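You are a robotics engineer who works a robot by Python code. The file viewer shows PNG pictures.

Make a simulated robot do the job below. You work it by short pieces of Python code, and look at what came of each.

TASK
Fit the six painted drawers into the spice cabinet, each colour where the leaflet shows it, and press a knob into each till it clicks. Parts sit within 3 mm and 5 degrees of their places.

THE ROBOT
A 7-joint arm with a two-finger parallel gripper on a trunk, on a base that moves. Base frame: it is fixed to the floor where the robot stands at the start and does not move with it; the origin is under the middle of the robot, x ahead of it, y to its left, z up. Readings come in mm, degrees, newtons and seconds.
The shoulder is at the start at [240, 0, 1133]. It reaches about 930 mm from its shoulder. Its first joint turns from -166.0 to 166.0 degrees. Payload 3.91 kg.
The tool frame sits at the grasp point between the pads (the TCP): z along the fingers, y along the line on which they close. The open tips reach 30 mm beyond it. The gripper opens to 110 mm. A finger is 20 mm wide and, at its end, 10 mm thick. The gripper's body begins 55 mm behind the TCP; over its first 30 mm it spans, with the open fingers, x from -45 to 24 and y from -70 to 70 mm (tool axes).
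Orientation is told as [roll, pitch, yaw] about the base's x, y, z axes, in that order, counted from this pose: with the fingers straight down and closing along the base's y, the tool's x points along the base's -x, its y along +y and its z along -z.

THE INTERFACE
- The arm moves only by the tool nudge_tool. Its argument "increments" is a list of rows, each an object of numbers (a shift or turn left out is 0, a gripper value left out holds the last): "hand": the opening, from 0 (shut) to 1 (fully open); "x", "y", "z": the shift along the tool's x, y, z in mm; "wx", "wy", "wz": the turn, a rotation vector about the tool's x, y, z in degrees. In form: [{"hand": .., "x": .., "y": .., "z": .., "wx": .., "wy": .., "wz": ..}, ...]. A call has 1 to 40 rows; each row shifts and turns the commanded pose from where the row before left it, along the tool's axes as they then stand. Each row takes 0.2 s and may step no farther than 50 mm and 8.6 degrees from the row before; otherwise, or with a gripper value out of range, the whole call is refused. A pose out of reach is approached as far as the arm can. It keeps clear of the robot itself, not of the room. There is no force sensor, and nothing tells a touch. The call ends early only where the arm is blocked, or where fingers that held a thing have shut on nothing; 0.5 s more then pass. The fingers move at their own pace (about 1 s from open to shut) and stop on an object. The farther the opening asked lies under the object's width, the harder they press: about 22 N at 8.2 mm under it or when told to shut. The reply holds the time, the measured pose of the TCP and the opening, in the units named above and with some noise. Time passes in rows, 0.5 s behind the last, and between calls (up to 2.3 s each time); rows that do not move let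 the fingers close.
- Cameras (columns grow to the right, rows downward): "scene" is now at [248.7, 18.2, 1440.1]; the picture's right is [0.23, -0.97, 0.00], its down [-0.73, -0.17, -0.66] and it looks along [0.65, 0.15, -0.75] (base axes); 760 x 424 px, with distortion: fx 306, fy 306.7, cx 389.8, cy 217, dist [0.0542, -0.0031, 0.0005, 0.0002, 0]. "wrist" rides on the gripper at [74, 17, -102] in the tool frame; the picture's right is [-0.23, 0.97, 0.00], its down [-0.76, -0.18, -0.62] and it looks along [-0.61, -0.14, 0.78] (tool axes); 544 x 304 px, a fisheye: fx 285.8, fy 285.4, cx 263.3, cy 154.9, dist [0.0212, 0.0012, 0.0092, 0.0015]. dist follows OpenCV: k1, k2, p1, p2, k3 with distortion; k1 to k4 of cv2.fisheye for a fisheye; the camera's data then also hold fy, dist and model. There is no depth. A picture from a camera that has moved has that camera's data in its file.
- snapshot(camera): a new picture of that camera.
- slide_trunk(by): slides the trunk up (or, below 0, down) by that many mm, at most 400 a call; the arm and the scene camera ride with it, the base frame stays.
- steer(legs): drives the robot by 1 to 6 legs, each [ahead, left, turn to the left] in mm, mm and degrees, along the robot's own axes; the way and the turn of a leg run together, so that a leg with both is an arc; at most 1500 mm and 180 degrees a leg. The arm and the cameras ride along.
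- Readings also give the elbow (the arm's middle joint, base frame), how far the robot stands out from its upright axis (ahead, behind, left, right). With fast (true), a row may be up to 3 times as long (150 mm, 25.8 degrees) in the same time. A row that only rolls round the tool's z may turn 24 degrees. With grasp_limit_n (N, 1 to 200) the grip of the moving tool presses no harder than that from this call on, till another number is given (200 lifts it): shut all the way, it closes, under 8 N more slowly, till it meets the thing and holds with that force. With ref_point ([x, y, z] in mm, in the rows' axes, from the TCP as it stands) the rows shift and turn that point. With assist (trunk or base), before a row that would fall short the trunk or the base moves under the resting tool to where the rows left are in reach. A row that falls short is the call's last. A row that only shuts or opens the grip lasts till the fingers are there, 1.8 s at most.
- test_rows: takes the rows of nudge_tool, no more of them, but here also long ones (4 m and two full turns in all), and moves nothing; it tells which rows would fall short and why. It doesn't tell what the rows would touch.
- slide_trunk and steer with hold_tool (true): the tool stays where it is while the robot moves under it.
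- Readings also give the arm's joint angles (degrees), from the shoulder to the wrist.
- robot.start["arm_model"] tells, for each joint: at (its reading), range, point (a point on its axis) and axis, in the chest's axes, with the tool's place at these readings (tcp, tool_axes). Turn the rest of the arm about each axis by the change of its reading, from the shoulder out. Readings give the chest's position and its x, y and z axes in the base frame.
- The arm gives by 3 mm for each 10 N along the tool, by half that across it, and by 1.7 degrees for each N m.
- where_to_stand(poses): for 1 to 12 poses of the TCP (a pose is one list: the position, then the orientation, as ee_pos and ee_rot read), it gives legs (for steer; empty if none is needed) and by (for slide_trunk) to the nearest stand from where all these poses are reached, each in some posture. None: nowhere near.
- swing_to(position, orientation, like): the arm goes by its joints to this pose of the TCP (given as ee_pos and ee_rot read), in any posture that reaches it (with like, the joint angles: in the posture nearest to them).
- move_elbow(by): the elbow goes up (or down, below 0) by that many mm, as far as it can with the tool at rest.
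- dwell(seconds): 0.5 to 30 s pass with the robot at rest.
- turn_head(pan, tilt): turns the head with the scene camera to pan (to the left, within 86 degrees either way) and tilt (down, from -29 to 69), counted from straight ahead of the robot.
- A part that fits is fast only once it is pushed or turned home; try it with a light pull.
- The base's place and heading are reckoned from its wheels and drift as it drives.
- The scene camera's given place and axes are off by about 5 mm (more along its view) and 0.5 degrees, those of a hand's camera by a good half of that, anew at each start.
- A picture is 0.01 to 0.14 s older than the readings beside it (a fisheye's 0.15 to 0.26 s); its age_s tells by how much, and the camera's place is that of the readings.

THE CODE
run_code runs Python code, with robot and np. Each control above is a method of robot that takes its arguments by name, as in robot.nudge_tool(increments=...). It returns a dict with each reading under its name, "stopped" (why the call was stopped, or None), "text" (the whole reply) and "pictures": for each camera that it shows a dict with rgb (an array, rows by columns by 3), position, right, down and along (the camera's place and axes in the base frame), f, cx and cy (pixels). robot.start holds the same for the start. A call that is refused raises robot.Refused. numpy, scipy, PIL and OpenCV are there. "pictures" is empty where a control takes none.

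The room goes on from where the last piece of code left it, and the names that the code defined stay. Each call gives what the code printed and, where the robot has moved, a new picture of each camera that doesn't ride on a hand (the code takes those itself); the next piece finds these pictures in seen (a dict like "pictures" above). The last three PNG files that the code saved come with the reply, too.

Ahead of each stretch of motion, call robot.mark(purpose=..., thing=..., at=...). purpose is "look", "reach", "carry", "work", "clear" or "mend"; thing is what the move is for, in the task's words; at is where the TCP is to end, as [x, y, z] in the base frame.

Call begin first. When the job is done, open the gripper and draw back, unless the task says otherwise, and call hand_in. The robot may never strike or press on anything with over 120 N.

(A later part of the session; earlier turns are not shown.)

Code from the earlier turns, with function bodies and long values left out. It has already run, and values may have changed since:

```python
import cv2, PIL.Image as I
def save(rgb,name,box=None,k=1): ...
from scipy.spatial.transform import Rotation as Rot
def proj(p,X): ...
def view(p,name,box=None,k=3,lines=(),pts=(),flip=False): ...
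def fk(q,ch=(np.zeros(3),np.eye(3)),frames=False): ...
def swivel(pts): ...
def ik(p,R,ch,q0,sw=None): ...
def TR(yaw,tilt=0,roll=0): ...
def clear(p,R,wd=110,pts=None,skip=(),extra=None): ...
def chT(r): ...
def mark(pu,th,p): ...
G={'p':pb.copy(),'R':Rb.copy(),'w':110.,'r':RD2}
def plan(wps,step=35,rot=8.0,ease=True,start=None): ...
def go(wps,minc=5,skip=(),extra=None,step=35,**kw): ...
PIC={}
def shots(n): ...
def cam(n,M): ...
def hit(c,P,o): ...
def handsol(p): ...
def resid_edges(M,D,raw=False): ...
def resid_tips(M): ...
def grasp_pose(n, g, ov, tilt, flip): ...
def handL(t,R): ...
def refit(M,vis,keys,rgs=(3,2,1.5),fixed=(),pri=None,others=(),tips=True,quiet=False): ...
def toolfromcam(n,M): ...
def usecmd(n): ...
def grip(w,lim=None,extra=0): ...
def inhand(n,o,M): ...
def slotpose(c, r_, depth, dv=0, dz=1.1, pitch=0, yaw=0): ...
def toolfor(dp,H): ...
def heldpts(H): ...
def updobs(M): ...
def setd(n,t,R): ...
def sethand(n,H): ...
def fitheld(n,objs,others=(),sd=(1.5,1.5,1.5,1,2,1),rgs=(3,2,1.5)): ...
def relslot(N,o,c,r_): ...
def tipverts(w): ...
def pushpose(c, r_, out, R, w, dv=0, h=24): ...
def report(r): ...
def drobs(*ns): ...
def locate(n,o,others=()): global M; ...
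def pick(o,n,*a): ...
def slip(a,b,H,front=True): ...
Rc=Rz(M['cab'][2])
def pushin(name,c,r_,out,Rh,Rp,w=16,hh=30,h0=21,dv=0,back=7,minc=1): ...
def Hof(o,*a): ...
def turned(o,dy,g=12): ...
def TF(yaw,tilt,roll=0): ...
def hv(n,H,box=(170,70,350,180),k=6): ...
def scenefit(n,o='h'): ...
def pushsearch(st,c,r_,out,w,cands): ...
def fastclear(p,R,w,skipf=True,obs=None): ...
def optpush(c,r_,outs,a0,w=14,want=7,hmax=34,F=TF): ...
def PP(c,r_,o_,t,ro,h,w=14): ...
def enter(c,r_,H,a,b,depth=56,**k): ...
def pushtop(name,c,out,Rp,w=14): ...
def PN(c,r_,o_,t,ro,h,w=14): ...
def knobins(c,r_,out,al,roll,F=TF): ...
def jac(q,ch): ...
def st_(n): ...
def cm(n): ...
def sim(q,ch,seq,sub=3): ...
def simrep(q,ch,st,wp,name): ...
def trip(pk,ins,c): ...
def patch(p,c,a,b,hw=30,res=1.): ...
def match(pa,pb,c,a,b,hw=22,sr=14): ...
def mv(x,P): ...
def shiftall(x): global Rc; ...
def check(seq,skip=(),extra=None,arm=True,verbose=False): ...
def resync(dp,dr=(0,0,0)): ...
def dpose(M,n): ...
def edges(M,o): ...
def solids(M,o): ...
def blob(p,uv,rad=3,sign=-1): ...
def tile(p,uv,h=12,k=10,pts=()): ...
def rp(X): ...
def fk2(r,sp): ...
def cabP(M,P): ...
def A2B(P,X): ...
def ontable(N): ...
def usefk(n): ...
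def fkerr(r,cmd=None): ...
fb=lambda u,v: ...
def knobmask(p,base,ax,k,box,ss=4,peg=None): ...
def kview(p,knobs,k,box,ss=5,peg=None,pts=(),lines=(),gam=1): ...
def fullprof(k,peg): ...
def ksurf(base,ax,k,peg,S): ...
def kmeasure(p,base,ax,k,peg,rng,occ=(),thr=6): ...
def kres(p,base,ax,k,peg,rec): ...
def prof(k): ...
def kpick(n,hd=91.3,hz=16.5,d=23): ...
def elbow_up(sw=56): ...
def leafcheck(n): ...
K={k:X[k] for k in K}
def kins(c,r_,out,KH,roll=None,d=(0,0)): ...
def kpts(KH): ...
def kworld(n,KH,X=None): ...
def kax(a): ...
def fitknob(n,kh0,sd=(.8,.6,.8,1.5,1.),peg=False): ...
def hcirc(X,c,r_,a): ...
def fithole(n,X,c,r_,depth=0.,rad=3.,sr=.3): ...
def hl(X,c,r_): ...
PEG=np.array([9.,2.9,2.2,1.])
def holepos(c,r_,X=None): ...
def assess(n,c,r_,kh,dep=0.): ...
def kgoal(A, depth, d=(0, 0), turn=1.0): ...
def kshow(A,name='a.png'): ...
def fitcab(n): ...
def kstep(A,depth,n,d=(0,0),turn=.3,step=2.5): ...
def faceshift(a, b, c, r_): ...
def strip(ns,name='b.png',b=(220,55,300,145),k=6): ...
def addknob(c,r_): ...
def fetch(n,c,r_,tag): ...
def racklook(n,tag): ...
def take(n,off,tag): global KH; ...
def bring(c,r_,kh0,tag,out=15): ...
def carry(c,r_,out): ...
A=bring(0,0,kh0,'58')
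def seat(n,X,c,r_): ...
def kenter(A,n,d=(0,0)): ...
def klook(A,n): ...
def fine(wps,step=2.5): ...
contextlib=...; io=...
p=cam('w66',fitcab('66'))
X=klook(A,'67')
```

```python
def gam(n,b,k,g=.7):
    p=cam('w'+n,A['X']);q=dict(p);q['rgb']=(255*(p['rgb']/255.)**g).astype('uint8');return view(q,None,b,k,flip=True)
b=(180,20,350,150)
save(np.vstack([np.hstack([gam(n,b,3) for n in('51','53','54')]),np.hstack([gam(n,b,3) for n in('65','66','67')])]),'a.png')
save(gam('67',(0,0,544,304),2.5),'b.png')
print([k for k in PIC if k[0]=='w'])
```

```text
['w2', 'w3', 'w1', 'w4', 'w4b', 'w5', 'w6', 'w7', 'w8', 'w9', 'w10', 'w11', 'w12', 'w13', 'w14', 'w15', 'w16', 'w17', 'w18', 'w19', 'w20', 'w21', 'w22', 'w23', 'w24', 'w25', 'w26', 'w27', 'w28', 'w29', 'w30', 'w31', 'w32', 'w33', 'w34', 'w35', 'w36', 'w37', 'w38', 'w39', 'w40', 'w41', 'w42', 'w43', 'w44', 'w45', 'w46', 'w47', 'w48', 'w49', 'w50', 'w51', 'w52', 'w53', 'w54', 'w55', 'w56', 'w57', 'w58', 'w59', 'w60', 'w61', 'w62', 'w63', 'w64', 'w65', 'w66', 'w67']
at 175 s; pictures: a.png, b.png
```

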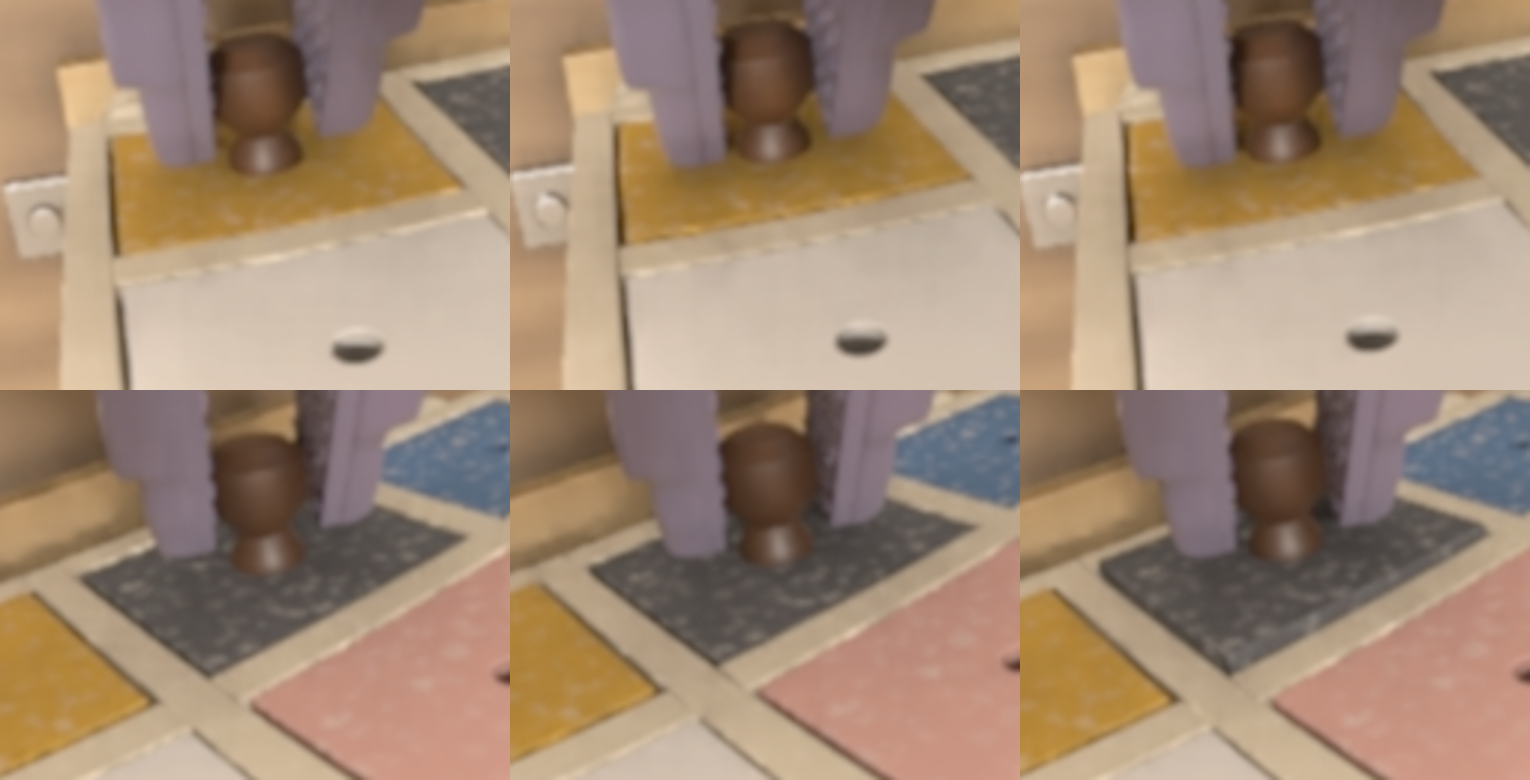

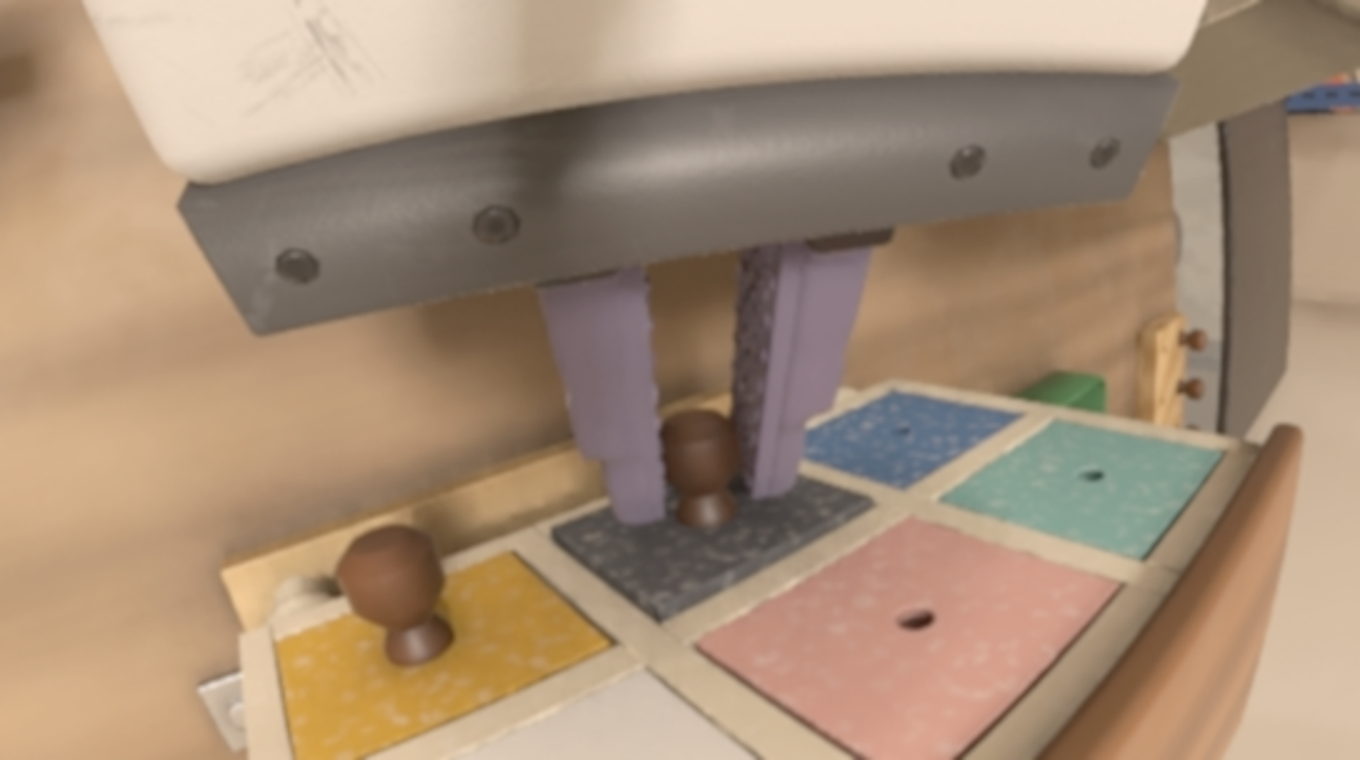

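```python
mark('mend','dark grey drawer',kgoal(A,10.5,(.3,.9),.5)[0]);go([kgoal(A,14.2,(.2,.9),.5)],minc=None,step=3);X=klook(A,'68');seat('68',X,0,0);seat('68',X,-1,0)
```

```text
stopped None | p [ 748.2 -252.5  930.6] err [-4.6 -0.  -0.4] [0.1  0.37 0.12] fk [-4.35 -0.64  0.27] [0.16 0.43 0.11] w 17.7 q [ 111.   66. -102.  134.   59.  -42. -142.] elbow [ 247. -426. 1013.] cz 1163.3
vis-fk [-0.04 -1.08 -0.6 ] [-0.08  0.01 -0.01] vis-cmd [-4.4  -1.72 -0.33] 260 200
foot-hole [ 2.28 -0.28  0.23] tip-hole [10.28 -0.19  0.19]
seat 0 0 [-0.42  0.09  0.02 -2.82 -8.31] 26
seat -1 0 [-0.72 -0.46  0.1   2.34  0.57] 114
at 176 s; pictures: scene, a.png
```

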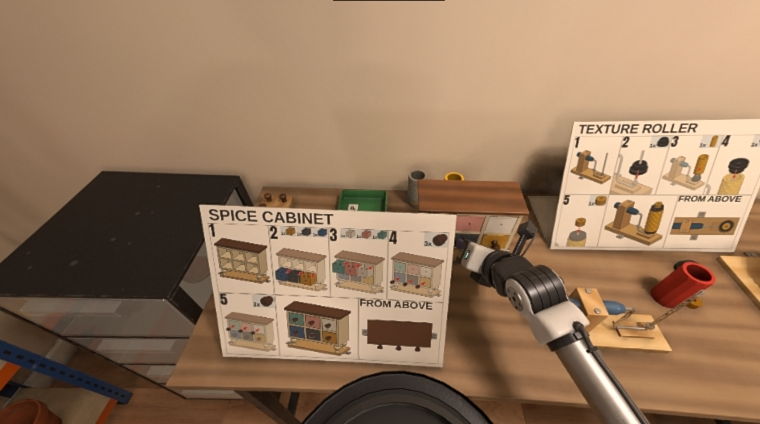

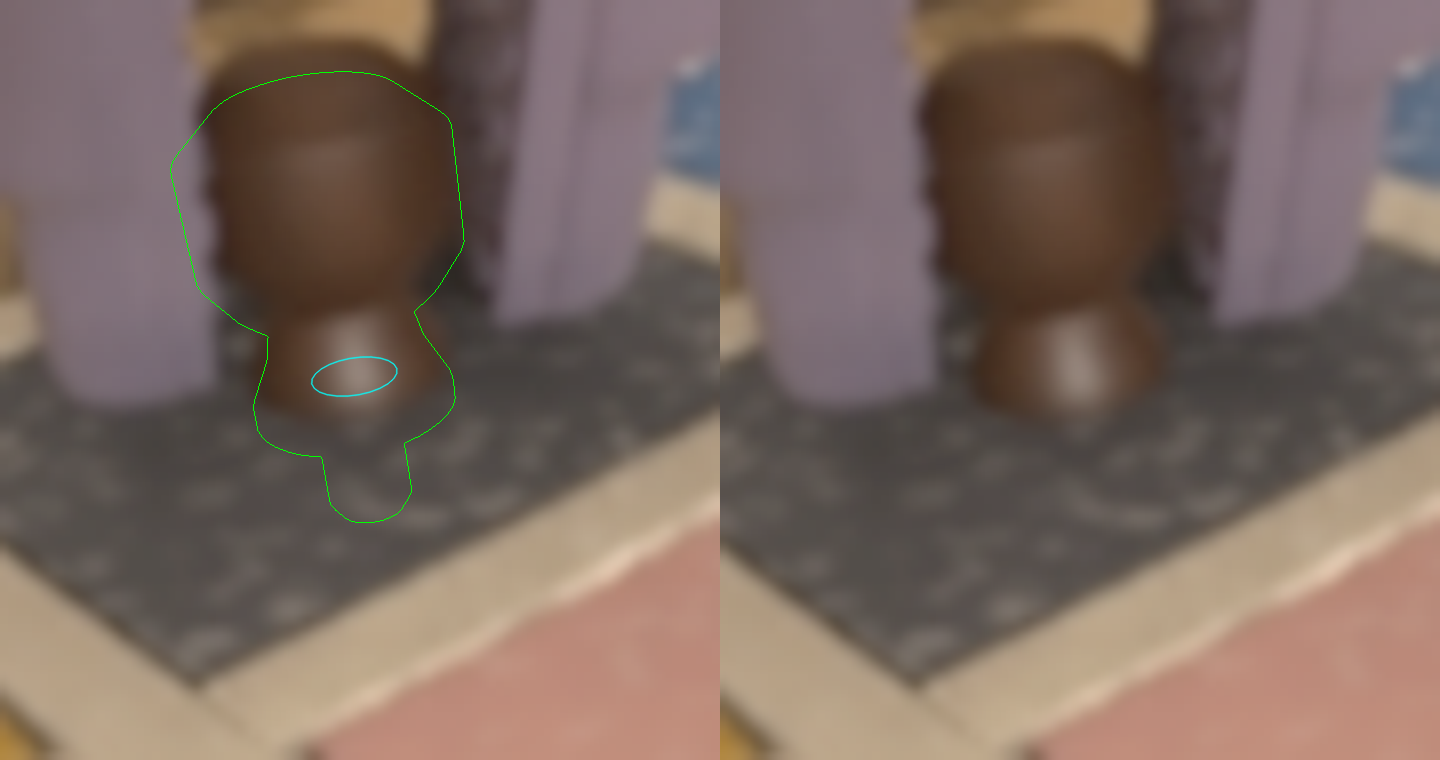

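```python
mark('work','knob',kgoal(A,10,(0,.9),.5)[0]);go([kgoal(A,7.5,(0,.9),.5)],minc=None,step=3);X=klook(A,'69');seat('69',X,0,0);seat('69',X,-1,0)
```

```text
stopped None | p [ 744.9 -253.5  930.7] err [-1.3 -0.7 -0.3] [0.22 0.3  0.16] fk [-0.15 -0.34  0.  ] [0.14 0.18 0.07] w 17.7 q [ 112.   66. -103.  135.   58.  -42. -142.] elbow [ 244. -427. 1013.] cz 1162.5
vis-fk [ 1.51 -1.04 -0.42] [-0.12  0.05 -0.03] vis-cmd [ 1.36 -1.39 -0.42] 257 196
foot-hole [ 1.37 -0.28  0.22] tip-hole [ 9.37 -0.2   0.2 ]
seat 0 0 [-1.33  0.07  0.04  0.05  0.31] 23
seat -1 0 [-0.77 -0.46  0.09  2.69  1.1 ] 113
at 177 s; pictures: scene, a.png
```

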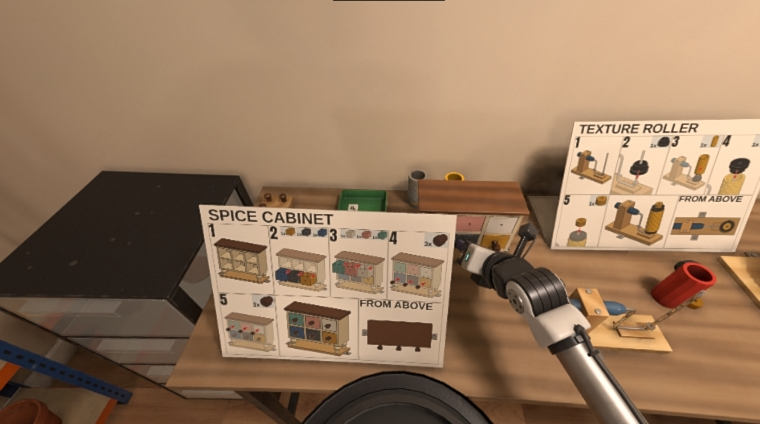

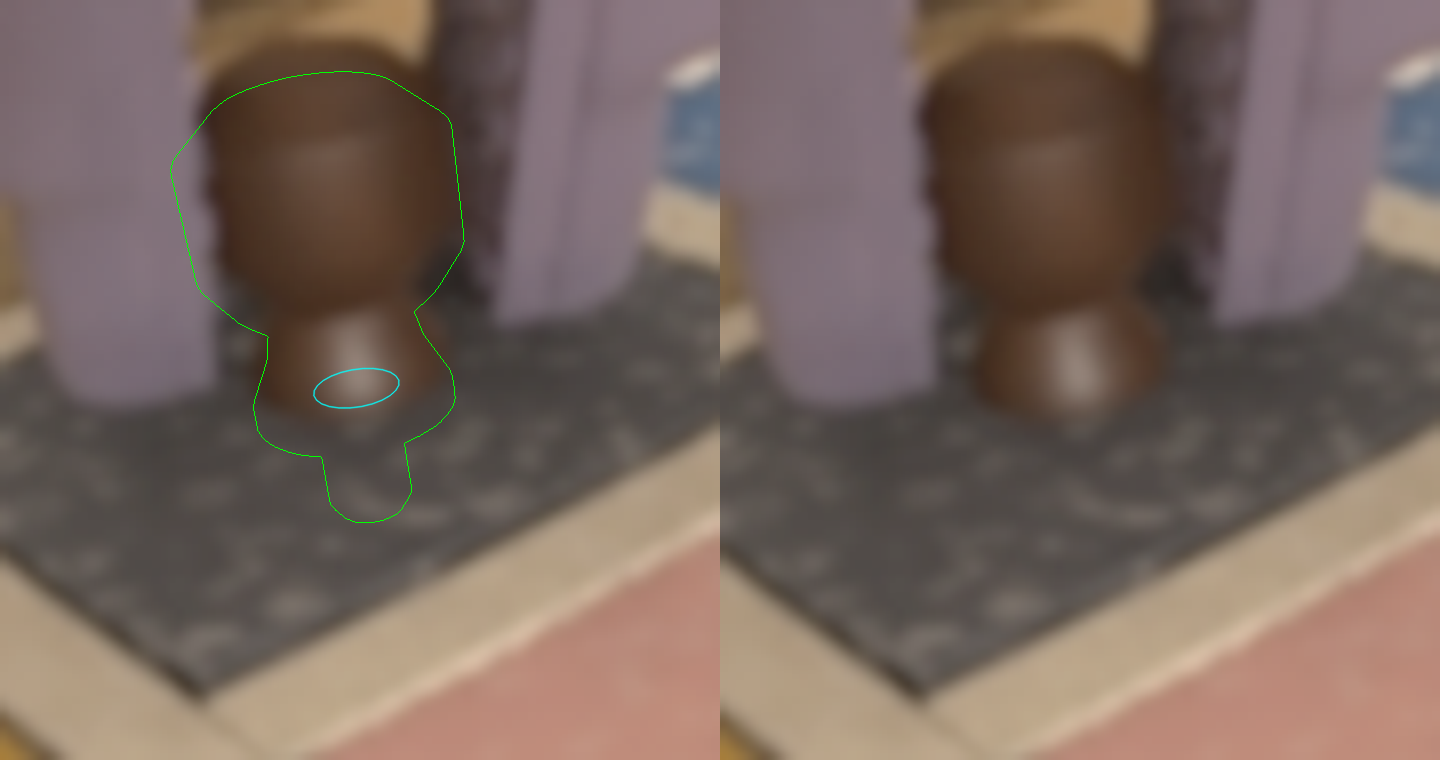

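```python
for n in range(5,47):
    n=str(n);P=PIC['w'+n]
    if 'cmd' not in P: print(n,'no cmd',list(P)[:20]);continue
    if abs(P['cmd'][0][1]+250)>100: continue
    try:
        with contextlib.redirect_stdout(io.StringIO()) as f: X=fitcab(n)
    except Exception as e: print(n,e);continue
    t,R=toolfromcam('w'+n,X)
    print(n,'cmd',P['cmd'][0].round(1),'fk-cmd',(P['fk'][0]-P['cmd'][0]).round(2) if 'fk' in P else None,'vis',t.round(1),f.getvalue()[-45:].strip())
```

```text
5 'fk'
6 need at least one array to concatenate
7 'fk'
8 'fk'
9 'fk'
10 'fk'
13 'fk'
14 'fk'
15 'fk'
16 'fk'
17 'fk'
18 need at least one array to concatenate
19 need at least one array to concatenate
20 need at least one array to concatenate
21 need at least one array to concatenate
24 'fk'
25 'fk'
26 'fk'
29 'fk'
30 'fk'
31 'fk'
32 'fk'
33 'fk'
38 cmd [ 700. -285. 1090.] fk-cmd [0.23 1.19 0.4 ] vis [ 704.1 -284.3 1091.5] 0.87  0.14] vis-cmd [4.12 0.74 1.51] 105 63
39 need at least one array to concatenate
40 need at least one array to concatenate
41 need at least one array to concatenate
42 cmd [ 763.1 -180.8 1001. ] fk-cmd [-1.44 -0.31  0.54] vis [ 762. -182. 1001.] .02 -0.01] vis-cmd [-1.09 -1.2  -0.03] 18 17
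at 177 s; pictures: none, as the robot has not moved
```

```python
print(list(PIC['w9']))
for n in range(5,47):
    n=str(n);P=PIC['w'+n]
    print(n,'cmd',P['cmd'][0].round(1),'fk-cmd',(P['fk'][0]-P['cmd'][0]).round(2) if 'fk' in P else None,{k:(v if np.size(v)<4 else '') for k,v in P.items() if k in('w','meas','ee_pos')} )
```

```text
['position', 'right', 'down', 'along', 'f', 'cx', 'cy', 'fy', 'dist', 'model', 'age_s', 'rgb', 'sd', 'noise', 'cam', 'tool', 'cmd', 'w', 'r']
5 cmd [ 672.7 -256.1  895.1] fk-cmd None {'w': 55.8}
6 cmd [ 704.6 -310.3  948.8] fk-cmd None {'w': 55.8}
7 cmd [ 714.6 -310.1  948.8] fk-cmd None {'w': 55.8}
8 cmd [ 751.6 -309.2  948.3] fk-cmd None {'w': 55.8}
9 cmd [ 759.6 -308.8  939. ] fk-cmd None {'w': 15.3}
10 cmd [ 765.6 -308.7  939. ] fk-cmd None {'w': 15.4}
11 cmd [ 780.2 -593.8  934.8] fk-cmd None {'w': 76.5}
12 cmd [ 777.8 -595.4  900.8] fk-cmd None {'w': 56.0}
13 cmd [ 698.9 -244.4  956.4] fk-cmd None {'w': 56.0}
14 cmd [ 708.8 -244.2  955.3] fk-cmd None {'w': 56.0}
15 cmd [ 760.1 -248.8  934.7] fk-cmd None {'w': 15.8}
16 cmd [ 564.2 -303.1  934.8] fk-cmd None {'w': 76.7}
17 cmd [ 563.6 -303.6  900.8] fk-cmd None {'w': 56.2}
18 cmd [ 707.8 -248.8  955.8] fk-cmd None {'w': 56.2}
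19 cmd [ 707.5 -178.9  955.6] fk-cmd None {'w': 56.2}
20 cmd [ 716.9 -178.1  953.6] fk-cmd None {'w': 56.2}
21 cmd [ 714.5 -178.4  945.2] fk-cmd None {'w': 14.3}
22 cmd [ 614.7 -728.8  932.4] fk-cmd None {'w': 76.0}
23 cmd [ 612.3 -730.4  896.4] fk-cmd None {'w': 56.1}
24 cmd [ 696.3 -310.4 1007.8] fk-cmd None {'w': 56.1}
25 cmd [ 706.3 -310.3 1008.1] fk-cmd None {'w': 56.1}
26 cmd [ 766.9 -308.6  999.5] fk-cmd None {'w': 14.0}
27 cmd [ 736.9 -434.8  932.9] fk-cmd None {'w': 76.1}
28 cmd [ 737.  -435.1  898.9] fk-cmd None {'w': 55.4}
29 cmd [ 712.5 -244.2 1010.5] fk-cmd None {'w': 55.4}
30 cmd [ 722.5 -243.9 1011. ] fk-cmd None {'w': 55.4}
31 cmd [ 765.7 -244.3  999.8] fk-cmd None {'w': 14.4}
32 cmd [ 760. -250. 1085.] fk-cmd None {'w': 75.8}
33 cmd [ 760. -250. 1116.] fk-cmd None {'w': 75.8}
34 cmd [ 814.2   60.4 1116.5] fk-cmd [ 0.67 -0.01  0.08] {'w': 75.8}
35 cmd [866.1 148.7 967.7] fk-cmd None {'w': 75.8}
36 cmd [866.4 146.3 968. ] fk-cmd [-0.03 -0.13 -0.74] {'w': 75.8}
37 cmd [867.6 149.  897.7] fk-cmd [ 0.12  0.4  -0.34] {'w': 56.0}
38 cmd [ 700. -285. 1090.] fk-cmd [0.23 1.19 0.4 ] {'w': 56.0}
39 cmd [ 712.  -249.  1010.9] fk-cmd [1.56 0.23 0.05] {'w': 56.0}
40 cmd [ 708.  -182.1 1010.9] fk-cmd [-0.09 -0.43  0.38] {'w': 56.0}
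41 cmd [ 717.4 -181.9 1008.5] fk-cmd [ 0.03 -0.72  0.1 ] {'w': 56.0}
42 cmd [ 763.1 -180.8 1001. ] fk-cmd [-1.44 -0.31  0.54] {'w': 14.1}
43 cmd [ 866.2  165.9 1028.8] fk-cmd [-1.65 -0.45  0.6 ] {'w': 32.2}
44 cmd [858.2 193.9 912.8] fk-cmd [ 0.53 -0.41  0.8 ] {'w': 32.2}
45 cmd [856.9 215.3 892.3] fk-cmd [ 0.83 -0.57  0.32] {'w': 32.2}
46 cmd [856.9 215.3 892.3] fk-cmd [ 0.83 -0.57  0.32] {'w': 17.8}
at 177 s; pictures: none, as the robot has not moved
```

```python
COR=np.array([9.4,0,29.8])
def thumb(A,h,d=(0,0),turn=.5):
    # commanded pose: leading edge of the shut fingertips h mm off the crown of the seated knob
    dR=Rot.from_rotvec(turn*np.cross(A['ax'],-Rc[:,0])).as_matrix();R=dR@A['R'];e=R@[.788,0,-.616]
    t1=A['hole']+Rc@[-24.4-h,*d]-R@COR+e*min(h,0)*.2
    return A['cmd'][0]+t1-A['t'],dR@A['cmd'][1]
pb=thumb(A,3.5,(.3,.6));print(pb[0]-G['p'])
mark('work','knob',thumb(A,0)[0]);grip(26)
go([(G['p']-Rc[:,0]*14,None,26),(*pb,26)],minc=None,step=12);grip(0);shots('70');usefk('70');X=fitcab('70');seat('70',X,0,0);seat('70',X,-1,0)
t,R=toolfromcam('w70',X);print('corner-hole',Rc.T@(t+R@COR-A['hole']));save(gam('70',(180,20,400,200),5),'a.png')
```

```text
[-21.32   1.38  -4.  ]
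stopped None | p [ 744.8 -253.7  930.7] err [-1.4 -0.8 -0.3] [0.22 0.3  0.16] fk [-0.32 -0.76 -0.03] [0.05 0.22 0.07] w 25.7 q [ 112.   67. -103.  135.   58.  -42. -142.] elbow [ 244. -427. 1013.] cz 1162.5
stopped None | p [ 725.  -252.3  926.9] err [ 0.1 -0.9 -0.1] [0.22 0.3  0.16] fk [-0.46 -0.32 -0.18] [0.11 0.13 0.05] w 25.7 q [ 116.   67. -106.  137.   58.  -41. -143.] elbow [ 221. -421. 1014.] cz 1162.5
stopped None | p [ 724.9 -252.2  926.9] err [ 0.  -0.8 -0.1] [0.22 0.3  0.16] fk [-0.57  0.49 -0.74] [0.24 0.17 0.09] w 0.0 q [ 116.   67. -106.  137.   58.  -41. -143.] elbow [ 221. -421. 1014.] cz 1162.5
vis-fk [-0.06 -1.86 -0.26] [-0.18  0.02 -0.02] vis-cmd [-0.63 -1.37 -1.  ] 234 171
seat 0 0 [-0.27 -0.19 -0.1   1.29  3.58] 36
seat -1 0 [-1.13 -0.62 -0.    2.32  0.82] 81
corner-hole [-28.01   0.16  -0.65]
at 180 s; pictures: scene, a.png
```

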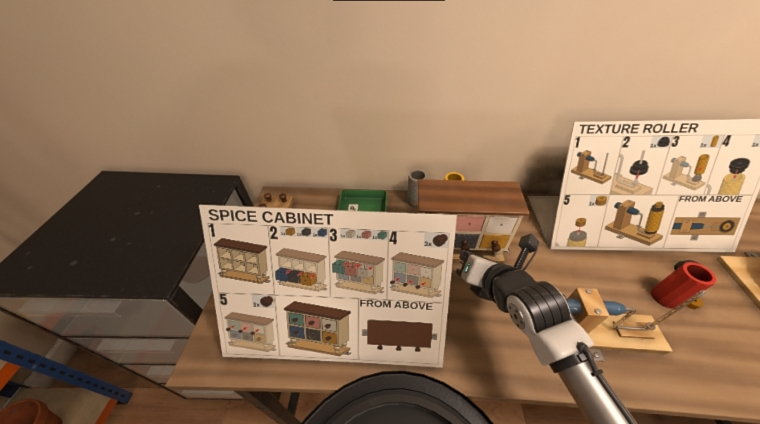

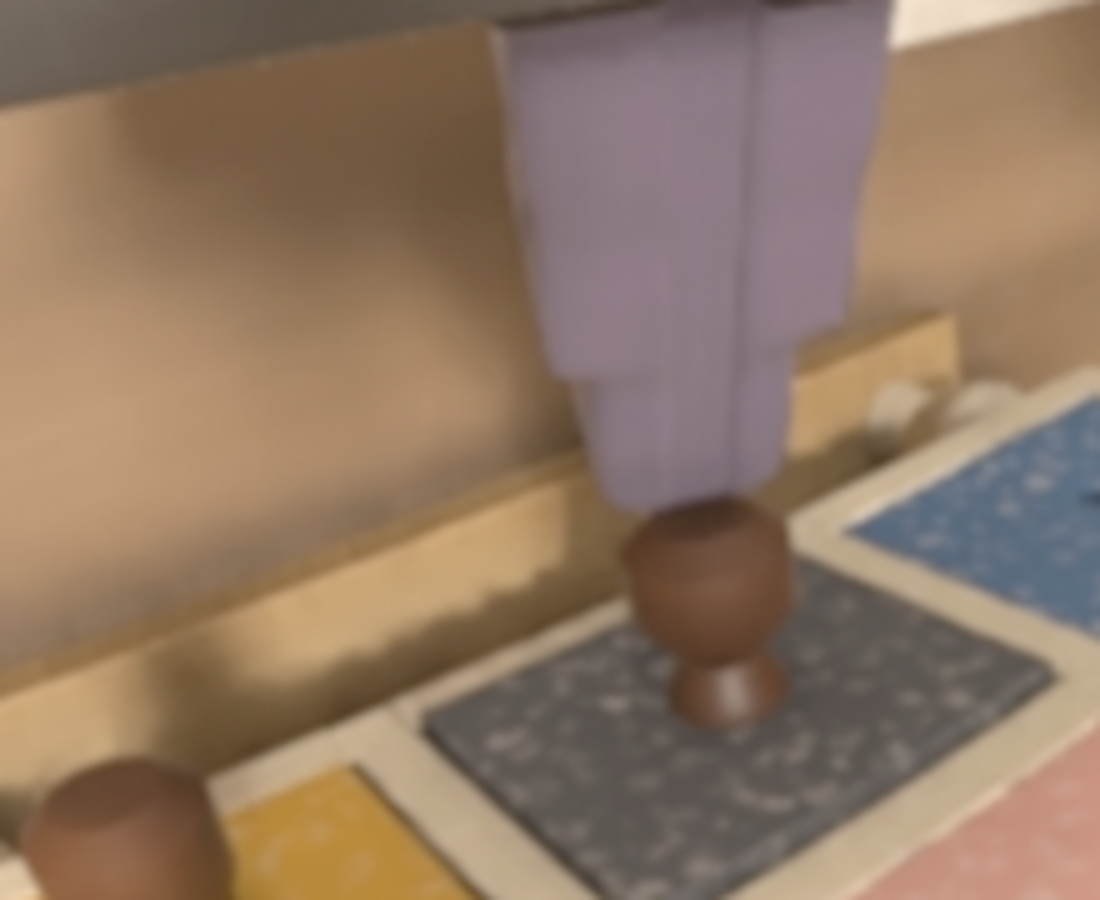

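```python
def tlook(A,n):
    shots(n);usefk(n);X=fitcab(n);seat(n,X,A['c'],A['r']);t,R=toolfromcam('w'+n,X);print('corner-hole',Rc.T@(t+R@COR-A['hole']));return X
go([thumb(A,-4.5,(.3,1.))],minc=None,step=4);X=tlook(A,'71');seat('71',X,-1,0)
t,R=toolfromcam('w71',X);e=Rc.T@(t+R@COR-A['hole'])
if np.linalg.norm(e[1:])<2.5:
    go([thumb(A,-10.5,(.3,1.))],minc=None,step=3);X=tlook(A,'72');seat('72',X,-1,0)
    save(np.hstack([gam(n,(185,70,325,200),4) for n in('70','71','72')]),'a.png')
```

```text
stopped None | p [ 728.2 -252.8  926. ] err [-4.6 -1.8 -0.5] [0.1  0.37 0.02] fk [-4.32 -1.22 -0.16] [0.01 0.33 0.09] w 0.0 q [ 115.   67. -105.  137.   58.  -41. -143.] elbow [ 226. -422. 1014.] cz 1162.3
vis-fk [ 0.05 -1.4  -0.26] [-0.04  0.1   0.  ] vis-cmd [-4.28 -2.61 -0.42] 253 179
seat 0 0 [-0.67 -0.33 -0.21 -0.08  0.45] 56
corner-hole [-23.71  -0.65  -0.6 ]
seat -1 0 [-1.08 -0.7   0.05  2.21  0.18] 91
stopped None | p [ 728.7 -252.8  926.2] err [-10.1  -2.5   0.7] [ 0.02  0.52 -0.03] fk [-9.92 -1.8   1.05] [0.05 0.64 0.11] w 0.0 q [ 114.   67. -105.  136.   58.  -41. -143.] elbow [ 229. -423. 1014.] cz 1162.5
vis-fk [ 0.12 -1.06 -0.46] [-0.13 -0.05  0.06] vis-cmd [-9.81 -2.86  0.59] 248 180
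seat 0 0 [-0.28 -0.28 -0.19 -0.12  0.24] 54
corner-hole [-23.26  -0.25  -0.73]
seat -1 0 [-1.07 -0.61  0.14  2.21  0.5 ] 94
at 182 s; pictures: scene, a.png
```

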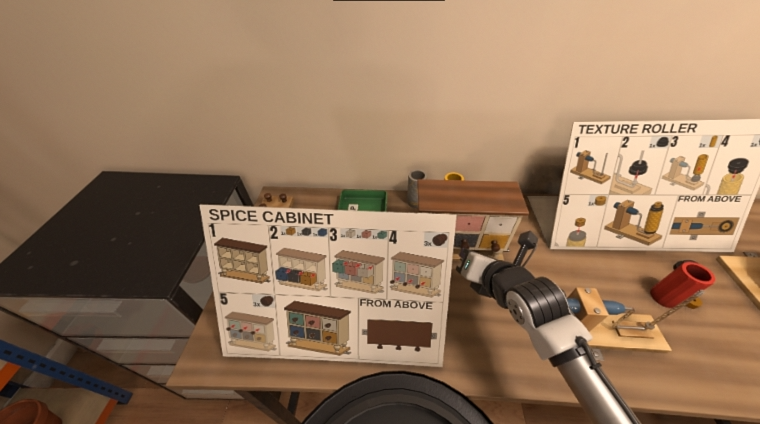

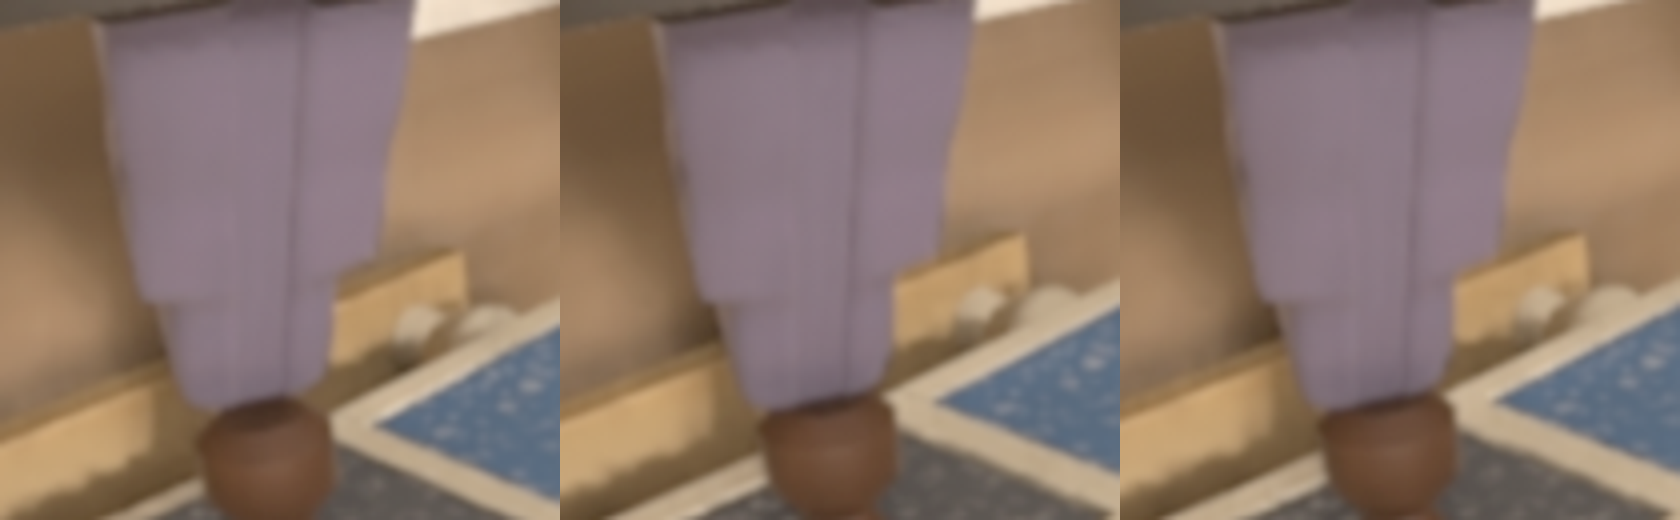

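```python
from scipy.ndimage import map_coordinates,gaussian_filter
from scipy.optimize import least_squares
def shift(n1,n2,mask):
    a=gaussian_filter(PIC['w'+n1]['rgb'].astype(float),(.6,.6,0));b=gaussian_filter(PIC['w'+n2]['rgb'].astype(float),(.6,.6,0));yy,xx=np.nonzero(mask)
    f=lambda s:np.concatenate([map_coordinates(b[...,k],[yy+s[1],xx+s[0]],order=3)*(1+s[2])-a[yy,xx,k] for k in range(3)])
    return least_squares(f,[.1,.1,0.01],diff_step=None,loss='soft_l1',f_scale=2,x_scale=[1,1,.05]).x
def ring(p,c,r_,r0,hw,hh):
    m=np.zeros(p['rgb'].shape[:2],np.uint8);h=holepos(c,r_)
    cv2.fillPoly(m,[proj(p,h+np.array([[0,-hw,-hh],[0,hw,-hh],[0,hw,hh],[0,-hw,hh]])@Rc.T).round().astype(np.int32)],1)
    return m
def kmask(p,c,r_,h0,h1,rad):
    m=np.zeros(p['rgb'].shape[:2],np.uint8);th=np.linspace(0,6.28,24);h=holepos(c,r_)
    P=np.array([[-z,rad*np.cos(t),rad*np.sin(t)] for z in(h0,h1) for t in th])@Rc.T+h
    cv2.fillPoly(m,[cv2.convexHull(proj(p,P).round().astype(np.int32))],1);return m
def moved(n1,n2,c,r_):
    with contextlib.redirect_stdout(io.StringIO()): X=fitcab(n1)
    p=cam('w'+n1,X);h=holepos(c,r_);u=(proj(p,h+Rc[:,0])-proj(p,h))[0]
    face=(ring(p,c,r_,0,22,19)>0)&(kmask(p,c,r_,0,24,12)==0);foot=kmask(p,c,r_,2,5,3.5)>0;head=kmask(p,c,r_,10,17,10)>0
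    for nm,m in(('face',face),('foot',foot),('head',head)):
        s=shift(n1,n2,m);print(nm,m.sum(),s,'along u mm %.2f'%(s[:2]@u/(u@u)))
moved('71','72',0,0)
save(np.hstack([gam(n,(185,40,320,130),6) for n in('71','72')]),'a.png')
```

```text
face 1640 [ 0.2   0.17 -0.01] along u mm -0.14
foot 140 [ 0.17  0.19 -0.  ] along u mm -0.15
head 968 [0.17 0.28 0.  ] along u mm -0.21
at 182 s; pictures: a.png
```

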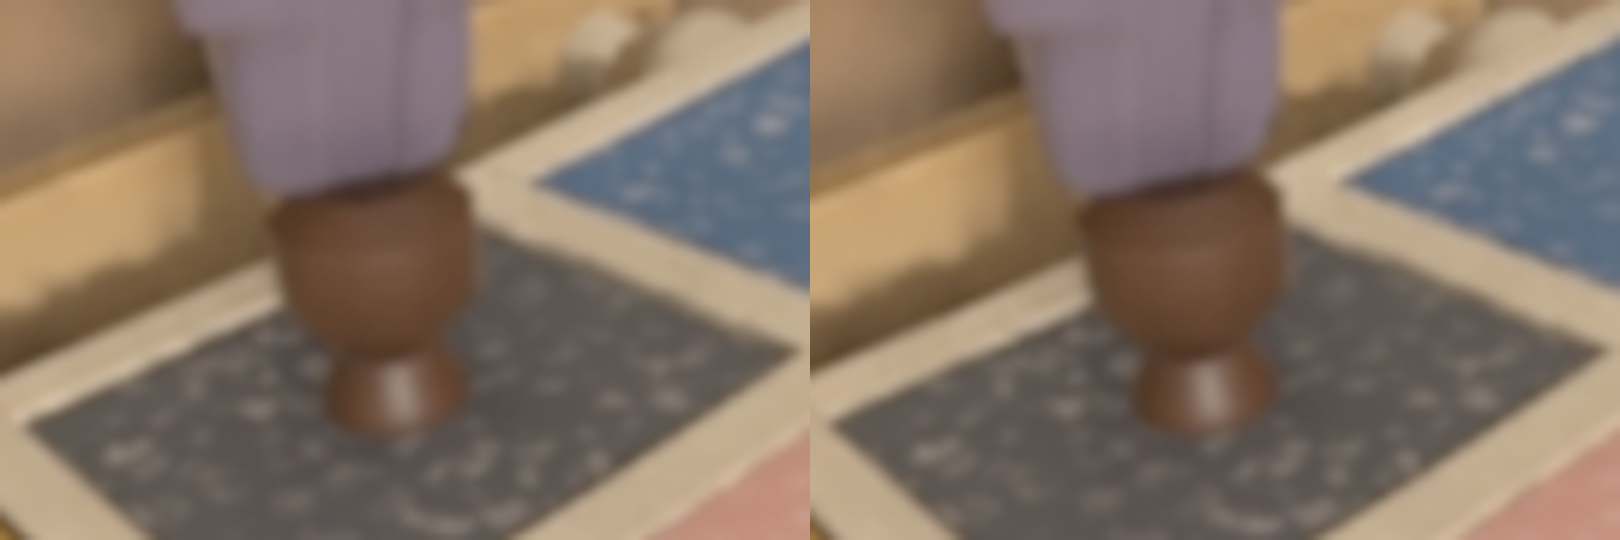

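```python
moved('66','67',0,0);moved('68','69',0,0);moved('53','54',-1,0)
```

```text
face 1432 [0.09 0.59 0.  ] along u mm -0.36
foot 135 [ 0.2   1.29 -0.01] along u mm -0.80
head 898 [-0.13  0.97 -0.03] along u mm -0.58
face 1476 [0.02 0.   0.02] along u mm -0.00
foot 142 [ 0.   -0.02  0.01] along u mm 0.01
head 906 [-0.03 -0.01  0.01] along u mm 0.01
face 1487 [ 0.08  0.07 -0.02] along u mm -0.05
foot 139 [-0.   -0.05 -0.01] along u mm 0.03
head 935 [ 0.03  0.1  -0.01] along u mm -0.06
at 182 s; pictures: none, as the robot has not moved
```

```python
for a,b in(('65','66'),('65','68'),('66','68'),('67','68')): print(a,b);moved(a,b,0,0)
for a,b in(('51','52'),('51','54'),('52','53'),('52','54'),('54','55')): print(a,b);moved(a,b,-1,0)
strip(['65','66','67','68'],b=(225,45,300,120),k=5)
```

```text
65 66
face 1478 [0.58 2.85 0.04] along u mm -1.80
foot 146 [0.52 3.15 0.05] along u mm -1.98
head 914 [0.35 3.03 0.06] along u mm -1.89
65 68
face 1478 [0.65 3.87 0.04] along u mm -2.43
foot 146 [0.73 4.44 0.06] along u mm -2.79
head 914 [0.43 4.73 0.06] along u mm -2.94
66 68
face 1432 [0.02 0.63 0.  ] along u mm -0.38
foot 135 [0.21 1.32 0.01] along u mm -0.82
head 898 [-0.07  0.99 -0.  ] along u mm -0.60
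67 68
face 1472 [-0.04 -0.12 -0.  ] along u mm 0.07
foot 142 [-0.01  0.07  0.02] along u mm -0.04
head 930 [0.03 0.05 0.03] along u mm -0.03
51 52
face 1483 [0.02 0.51 0.07] along u mm -0.31
foot 139 [0.3  2.16 0.06] along u mm -1.34
head 924 [0.12 1.73 0.07] along u mm -1.06
51 54
face 1483 [0.39 1.05 0.06] along u mm -0.67
foot 139 [0.7  4.24 0.04] along u mm -2.62
head 924 [0.23 3.89 0.06] along u mm -2.38
52 53
face 1434 [-0.05  0.32  0.02] along u mm -0.19
foot 140 [ 0.4   2.13 -0.  ] along u mm -1.32
head 885 [ 0.13  1.59 -0.  ] along u mm -0.98
52 54
face 1434 [ 0.06  0.55 -0.  ] along u mm -0.34
foot 140 [ 0.41  2.08 -0.01] along u mm -1.29
head 885 [ 0.17  1.65 -0.01] along u mm -1.01
54 55
face 1543 [14.12 -1.67 -0.05] along u mm 0.02
foot 135 [ 5.   -0.41 -0.04] along u mm -0.10
head 917 [ 7.14  1.91 -0.14] along u mm -1.65
at 182 s; pictures: b.png
```

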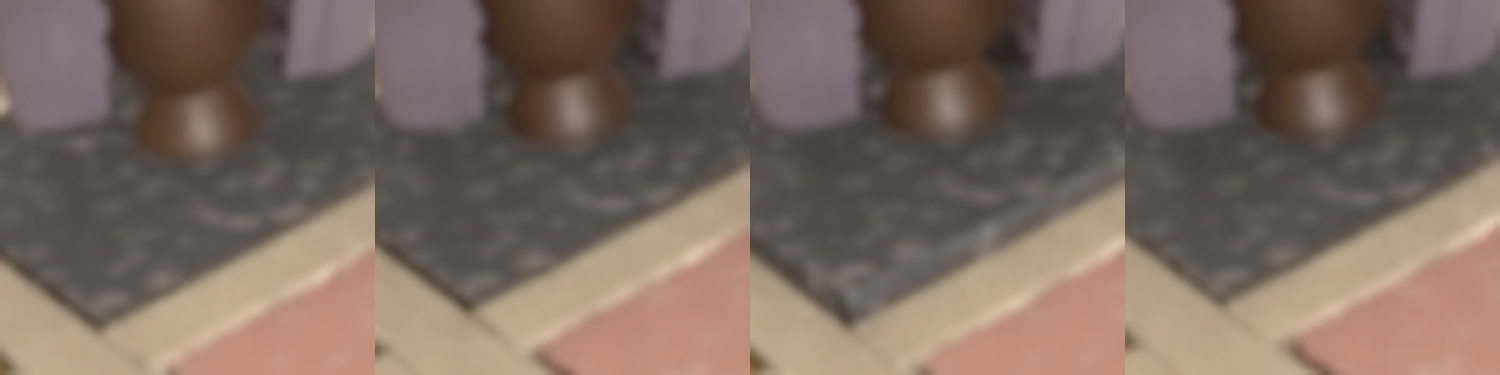

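```python
addknob(0,0)
def out_wps(n,c,r_,st):
    pk=kpick(n);p,R,w=st;b=p[0]-714
    return [(p-Rc[:,0]*b*.55,R,w,14),(p-Rc[:,0]*b,R,w,20)]+([((718,-255,p[2]+25),TF(0,48,55))] if c==1 else [])+[((728,-288,1066),TF(-12,35,25 if c>=0 else 5),32),((810,-130,1082),TF(-45,25,10)),((.5*(pk[0][0]+870),115,1058),TR(95,36))]
def dry(q,st,wps,skip=(),extra=None,step=35):
    ch=chT(G['r']);seq=plan(wps,step,start=st);Q=sim(q,ch,seq);best={}
    for i,((p,R,w_),q) in enumerate(zip(seq,Q)):
        for d,k,n in clear(p,R,w_,fk(q,ch)[2],skip,extra)[:6]:
            if d<best.get((k,n),(1e9,))[0]: best[(k,n)]=(d,i)
    print(len(seq),[(*v,*k) for v,k in sorted((v,k) for k,v in best.items())[:4]],'q',Q[-1].round(),'sw %.0f'%swivel(fk(Q[-1],ch)[2]),'elbow',fk(Q[-1],ch)[2][3].round())
    return Q[-1],seq[-1]
ch=chT(G['r']);st=(G['p'],G['R'],0.);q=G['r']['joint angles']
q,st=dry(q,st,out_wps('R2',0,0,st),skip=[('fing','cab'),('fing','kn00')])
for sw in(54,45,35):
    q2,_=ik(st[0],st[1],ch,q,sw);print(sw,fk(q2,ch)[2][3],q2.round());pk=kpick('R2')
    q3,s3=dry(q2,st,[(pk[0]+[0,-16,20],pk[1]),pk],skip=[('fing','rack')])
```

```text
20 [(24.8, 8, 'bump', 'leaf'), (26.8, 1, 'body', 'leaf'), (29.1, 4, 'fing', 'lid'), (31.9, 19, 'fore', 'leaf')] q [ 30.  91. -82.  80. 115. -72. -47.] sw 96 elbow [ 661. -258. 1173.]
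54 [ 640.38 -223.06 1312.58] [  26.  117. -115.   80.  157.  -54.  -68.]
7 [(-13.1, 6, 'upper', 'leaf'), (-5.9, 6, 'fore', 'leaf'), (23.6, 6, 'fing', 'table'), (30.8, 6, 'cam', 'tray')] q [  12.   90. -108.   63.  131.  -49.  -58.] sw 74 elbow [ 690. -152. 1150.]
45 [ 636.56 -210.9  1328.31] [  24.  120. -120.   80.  164.  -53.  -72.]
7 [(-12.1, 6, 'upper', 'leaf'), (-5.0, 6, 'fore', 'leaf'), (23.6, 6, 'fing', 'table'), (30.8, 6, 'cam', 'tray')] q [  12.   90. -109.   63.  132.  -48.  -59.] sw 74 elbow [ 691. -151. 1151.]
35 [ 636.56 -210.9  1328.32] [  24.  120. -120.   80.  164.  -53.  -72.]
7 [(-12.1, 6, 'upper', 'leaf'), (-5.0, 6, 'fore', 'leaf'), (23.6, 6, 'fing', 'table'), (30.8, 6, 'cam', 'tray')] q [  12.   90. -109.   63.  132.  -48.  -59.] sw 74 elbow [ 691. -151. 1151.]
at 182 s; pictures: none, as the robot has not moved
```

```python
def dryq(q,st,wps,skip=(),extra=None,step=35):
    with contextlib.redirect_stdout(io.StringIO()) as f: q,st=dry(q,st,wps,skip,extra,step)
    return q,st,f.getvalue().strip()
st0=(G['p'],G['R'],0.);q0=G['r']['joint angles']
for hd in(70,80,91.3,105):
  for via in([-10,-50,110],[0,-35,75],[0,-20,40]):
    pk=kpick('R2',hd);wp=out_wps('R2',0,0,st0)[:-1]+[((pk[0][0]-45,70,1062),TR(hd+8,33)),(pk[0]+via,pk[1])]
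    q,st,tx=dryq(q0,st0,wp,skip=[('fing','cab'),('fing','kn00')]);print(hd,via,'\n  ',tx)
    q2,_=ik(st[0],st[1],ch,q,52);q3,s3,tx=dryq(q2,st,[(pk[0]+[0,-16,20],pk[1]),pk],skip=[('fing','rack')]);print('  ',q2.round(),tx)
```

```text
70 [-10, -50, 110] 
   25 [(7.7, 24, 'fore', 'leaf'), (18.2, 24, 'upper', 'leaf'), (25.2, 8, 'bump', 'leaf'), (26.8, 1, 'body', 'leaf')] q [ 28.  89. -89.  87.  97. -54. -13.] sw 91 elbow [ 667. -243. 1160.]
   [  21.  115. -119.   87.  141.  -30.  -32.] 5 [(23.6, 4, 'fing', 'table'), (33.8, 4, 'cam', 'tray'), (35.7, 4, 'fore', 'leaf'), (46.1, 4, 'upper', 'leaf')] q [  12.  101. -122.   77.  128.  -26.  -27.] sw 58 elbow [ 687. -156. 1212.]
70 [0, -35, 75] 
   26 [(-13.4, 25, 'fore', 'leaf'), (-8.6, 25, 'upper', 'leaf'), (25.2, 8, 'bump', 'leaf'), (26.8, 1, 'body', 'leaf')] q [ 25.  87. -91.  83.  96. -51. -15.] sw 91 elbow [ 673. -225. 1141.]
   [  17.  111. -122.   83.  140.  -28.  -33.] 4 [(23.6, 3, 'fing', 'table'), (33.8, 3, 'cam', 'tray'), (37.1, 3, 'fore', 'leaf'), (48.4, 3, 'upper', 'leaf')] q [  12.  101. -123.   77.  129.  -26.  -27.] sw 57 elbow [ 687. -154. 1214.]
70 [0, -20, 40] 
   27 [(-31.8, 26, 'fore', 'leaf'), (-31.1, 26, 'upper', 'leaf'), (25.2, 8, 'bump', 'leaf'), (26.8, 1, 'body', 'leaf')] q [ 22.  84. -93.  81.  94. -49. -15.] sw 91 elbow [ 676. -211. 1124.]
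   [  14.  108. -124.   81.  139.  -26.  -33.] 3 [(23.6, 2, 'fing', 'table'), (33.8, 2, 'cam', 'tray'), (38.3, 2, 'fore', 'leaf'), (50.4, 2, 'upper', 'leaf')] q [  12.  102. -123.   77.  130.  -25.  -28.] sw 56 elbow [ 687. -153. 1216.]
80 [-10, -50, 110] 
   24 [(0.9, 23, 'fore', 'leaf'), (5.2, 23, 'upper', 'leaf'), (24.8, 8, 'bump', 'leaf'), (26.8, 1, 'body', 'leaf')] q [ 26.  88. -87.  81. 105. -58. -29.] sw 93 elbow [ 671. -234. 1152.]
   [  20.  114. -120.   81.  152.  -37.  -52.] 5 [(19.1, 4, 'upper', 'leaf'), (20.4, 4, 'fore', 'leaf'), (23.6, 4, 'fing', 'table'), (31.4, 4, 'cam', 'tray')] q [  13.   96. -116.   71.  132.  -36.  -44.] sw 65 elbow [ 689. -160. 1184.]
80 [0, -35, 75] 
   25 [(-21.5, 24, 'upper', 'leaf'), (-20.0, 24, 'fore', 'leaf'), (24.8, 8, 'bump', 'leaf'), (26.8, 1, 'body', 'leaf')] q [ 23.  85. -89.  77. 104. -56. -31.] sw 94 elbow [ 676. -215. 1134.]
   [  16.  110. -123.   77.  152.  -36.  -53.] 4 [(22.1, 3, 'upper', 'leaf'), (22.8, 3, 'fore', 'leaf'), (23.6, 3, 'fing', 'table'), (31.4, 3, 'cam', 'tray')] q [  13.   96. -117.   71.  134.  -35.  -45.] sw 64 elbow [ 689. -158. 1187.]
80 [0, -20, 40] 
   26 [(-43.9, 25, 'upper', 'leaf'), (-39.9, 25, 'fore', 'leaf'), (24.8, 8, 'bump', 'leaf'), (26.8, 1, 'body', 'leaf')] q [ 21.  83. -91.  75. 102. -54. -32.] sw 94 elbow [ 678. -201. 1116.]
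   [  13.  106. -125.   75.  152.  -33.  -54.] 3 [(23.6, 2, 'fing', 'table'), (25.1, 2, 'fore', 'leaf'), (25.1, 2, 'upper', 'leaf'), (31.4, 2, 'cam', 'tray')] q [  13.   97. -118.   71.  135.  -35.  -46.] sw 63 elbow [ 689. -156. 1190.]
91.3 [-10, -50, 110] 
   23 [(-10.2, 22, 'upper', 'leaf'), (-6.0, 22, 'fore', 'leaf'), (24.5, 8, 'bump', 'leaf'), (26.8, 1, 'body', 'leaf')] q [ 23.  87. -86.  74. 112. -65. -46.] sw 95 elbow [ 677. -216. 1147.]
   [  17.  112. -122.   74.  160.  -47.  -68.] 5 [(-7.4, 4, 'upper', 'leaf'), (-0.7, 4, 'fore', 'leaf'), (23.6, 4, 'fing', 'table'), (30.8, 4, 'cam', 'tray')] q [  12.   91. -110.   63.  134.  -48.  -59.] sw 72 elbow [ 691. -150. 1156.]
91.3 [0, -35, 75] 
   24 [(-34.3, 23, 'upper', 'leaf'), (-26.3, 23, 'fore', 'leaf'), (24.5, 8, 'bump', 'leaf'), (26.8, 1, 'body', 'leaf')] q [ 20.  84. -87.  69. 111. -63. -48.] sw 96 elbow [ 681. -196. 1129.]
   [  13.  108. -124.   69.  160.  -46.  -69.] 4 [(-3.4, 3, 'upper', 'leaf'), (3.2, 3, 'fore', 'leaf'), (23.6, 3, 'fing', 'table'), (30.8, 3, 'cam', 'tray')] q [  12.   92. -111.   63.  136.  -47.  -60.] sw 71 elbow [ 691. -148. 1160.]
91.3 [0, -20, 40] 
   25 [(-52.3, 24, 'upper', 'leaf'), (-44.3, 24, 'fore', 'leaf'), (24.5, 8, 'bump', 'leaf'), (26.8, 1, 'body', 'leaf')] q [ 17.  82. -89.  67. 110. -61. -49.] sw 96 elbow [ 682. -181. 1112.]
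   [  11.  104. -126.   67.  160.  -44.  -70.] 3 [(1.8, 2, 'upper', 'leaf'), (8.2, 2, 'fore', 'leaf'), (23.6, 2, 'fing', 'table'), (30.8, 2, 'cam', 'tray')] q [  11.   93. -113.   63.  139.  -46.  -61.] sw 68 elbow [ 691. -146. 1166.]
105 [-10, -50, 110] 
   22 [(-17.0, 21, 'upper', 'leaf'), (-9.0, 21, 'fore', 'leaf'), (17.9, 21, 'fore', 'wall'), (17.9, 21, 'wj', 'wall')] q [ 18.  87. -85.  63. 118. -75. -64.] sw 96 elbow [ 685. -184. 1147.]
   [  12.  109. -124.   63.  164.  -61.  -83.] 5 [(-29.1, 4, 'upper', 'leaf'), (-21.1, 4, 'fore', 'leaf'), (7.9, 3, 'fore', 'wall'), (7.9, 3, 'wj', 'wall')] q [   7.   87. -105.   49.  135.  -63.  -76.] sw 78 elbow [ 692. -116. 1134.]
105 [0, -35, 75] 
   23 [(-33.1, 22, 'upper', 'leaf'), (-25.1, 22, 'fore', 'leaf'), (7.9, 22, 'fore', 'wall'), (7.9, 22, 'wj', 'wall')] q [ 14.  84. -86.  57. 117. -74. -67.] sw 96 elbow [ 688. -160. 1131.]
   [   8.  104. -125.   57.  164.  -60.  -84.] 4 [(-25.3, 3, 'upper', 'leaf'), (-17.2, 3, 'fore', 'leaf'), (7.9, 0, 'fore', 'wall'), (7.9, 0, 'wj', 'wall')] q [   7.   87. -107.   49.  137.  -62.  -77.] sw 76 elbow [ 692. -115. 1137.]
105 [0, -20, 40] 
   24 [(-49.2, 23, 'upper', 'leaf'), (-41.2, 23, 'fore', 'leaf'), (7.9, 23, 'fore', 'wall'), (7.9, 23, 'wj', 'wall')] q [ 12.  82. -87.  54. 116. -71. -69.] sw 97 elbow [ 688. -145. 1113.]
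   [   6.  101. -127.   54.  164.  -59.  -85.] 3 [(-20.1, 2, 'upper', 'leaf'), (-11.9, 2, 'fore', 'leaf'), (7.9, 0, 'fore', 'wall'), (7.9, 0, 'wj', 'wall')] q [   6.   89. -109.   49.  140.  -61.  -78.] sw 73 elbow [ 693. -113. 1143.]
at 182 s; pictures: none, as the robot has not moved
```

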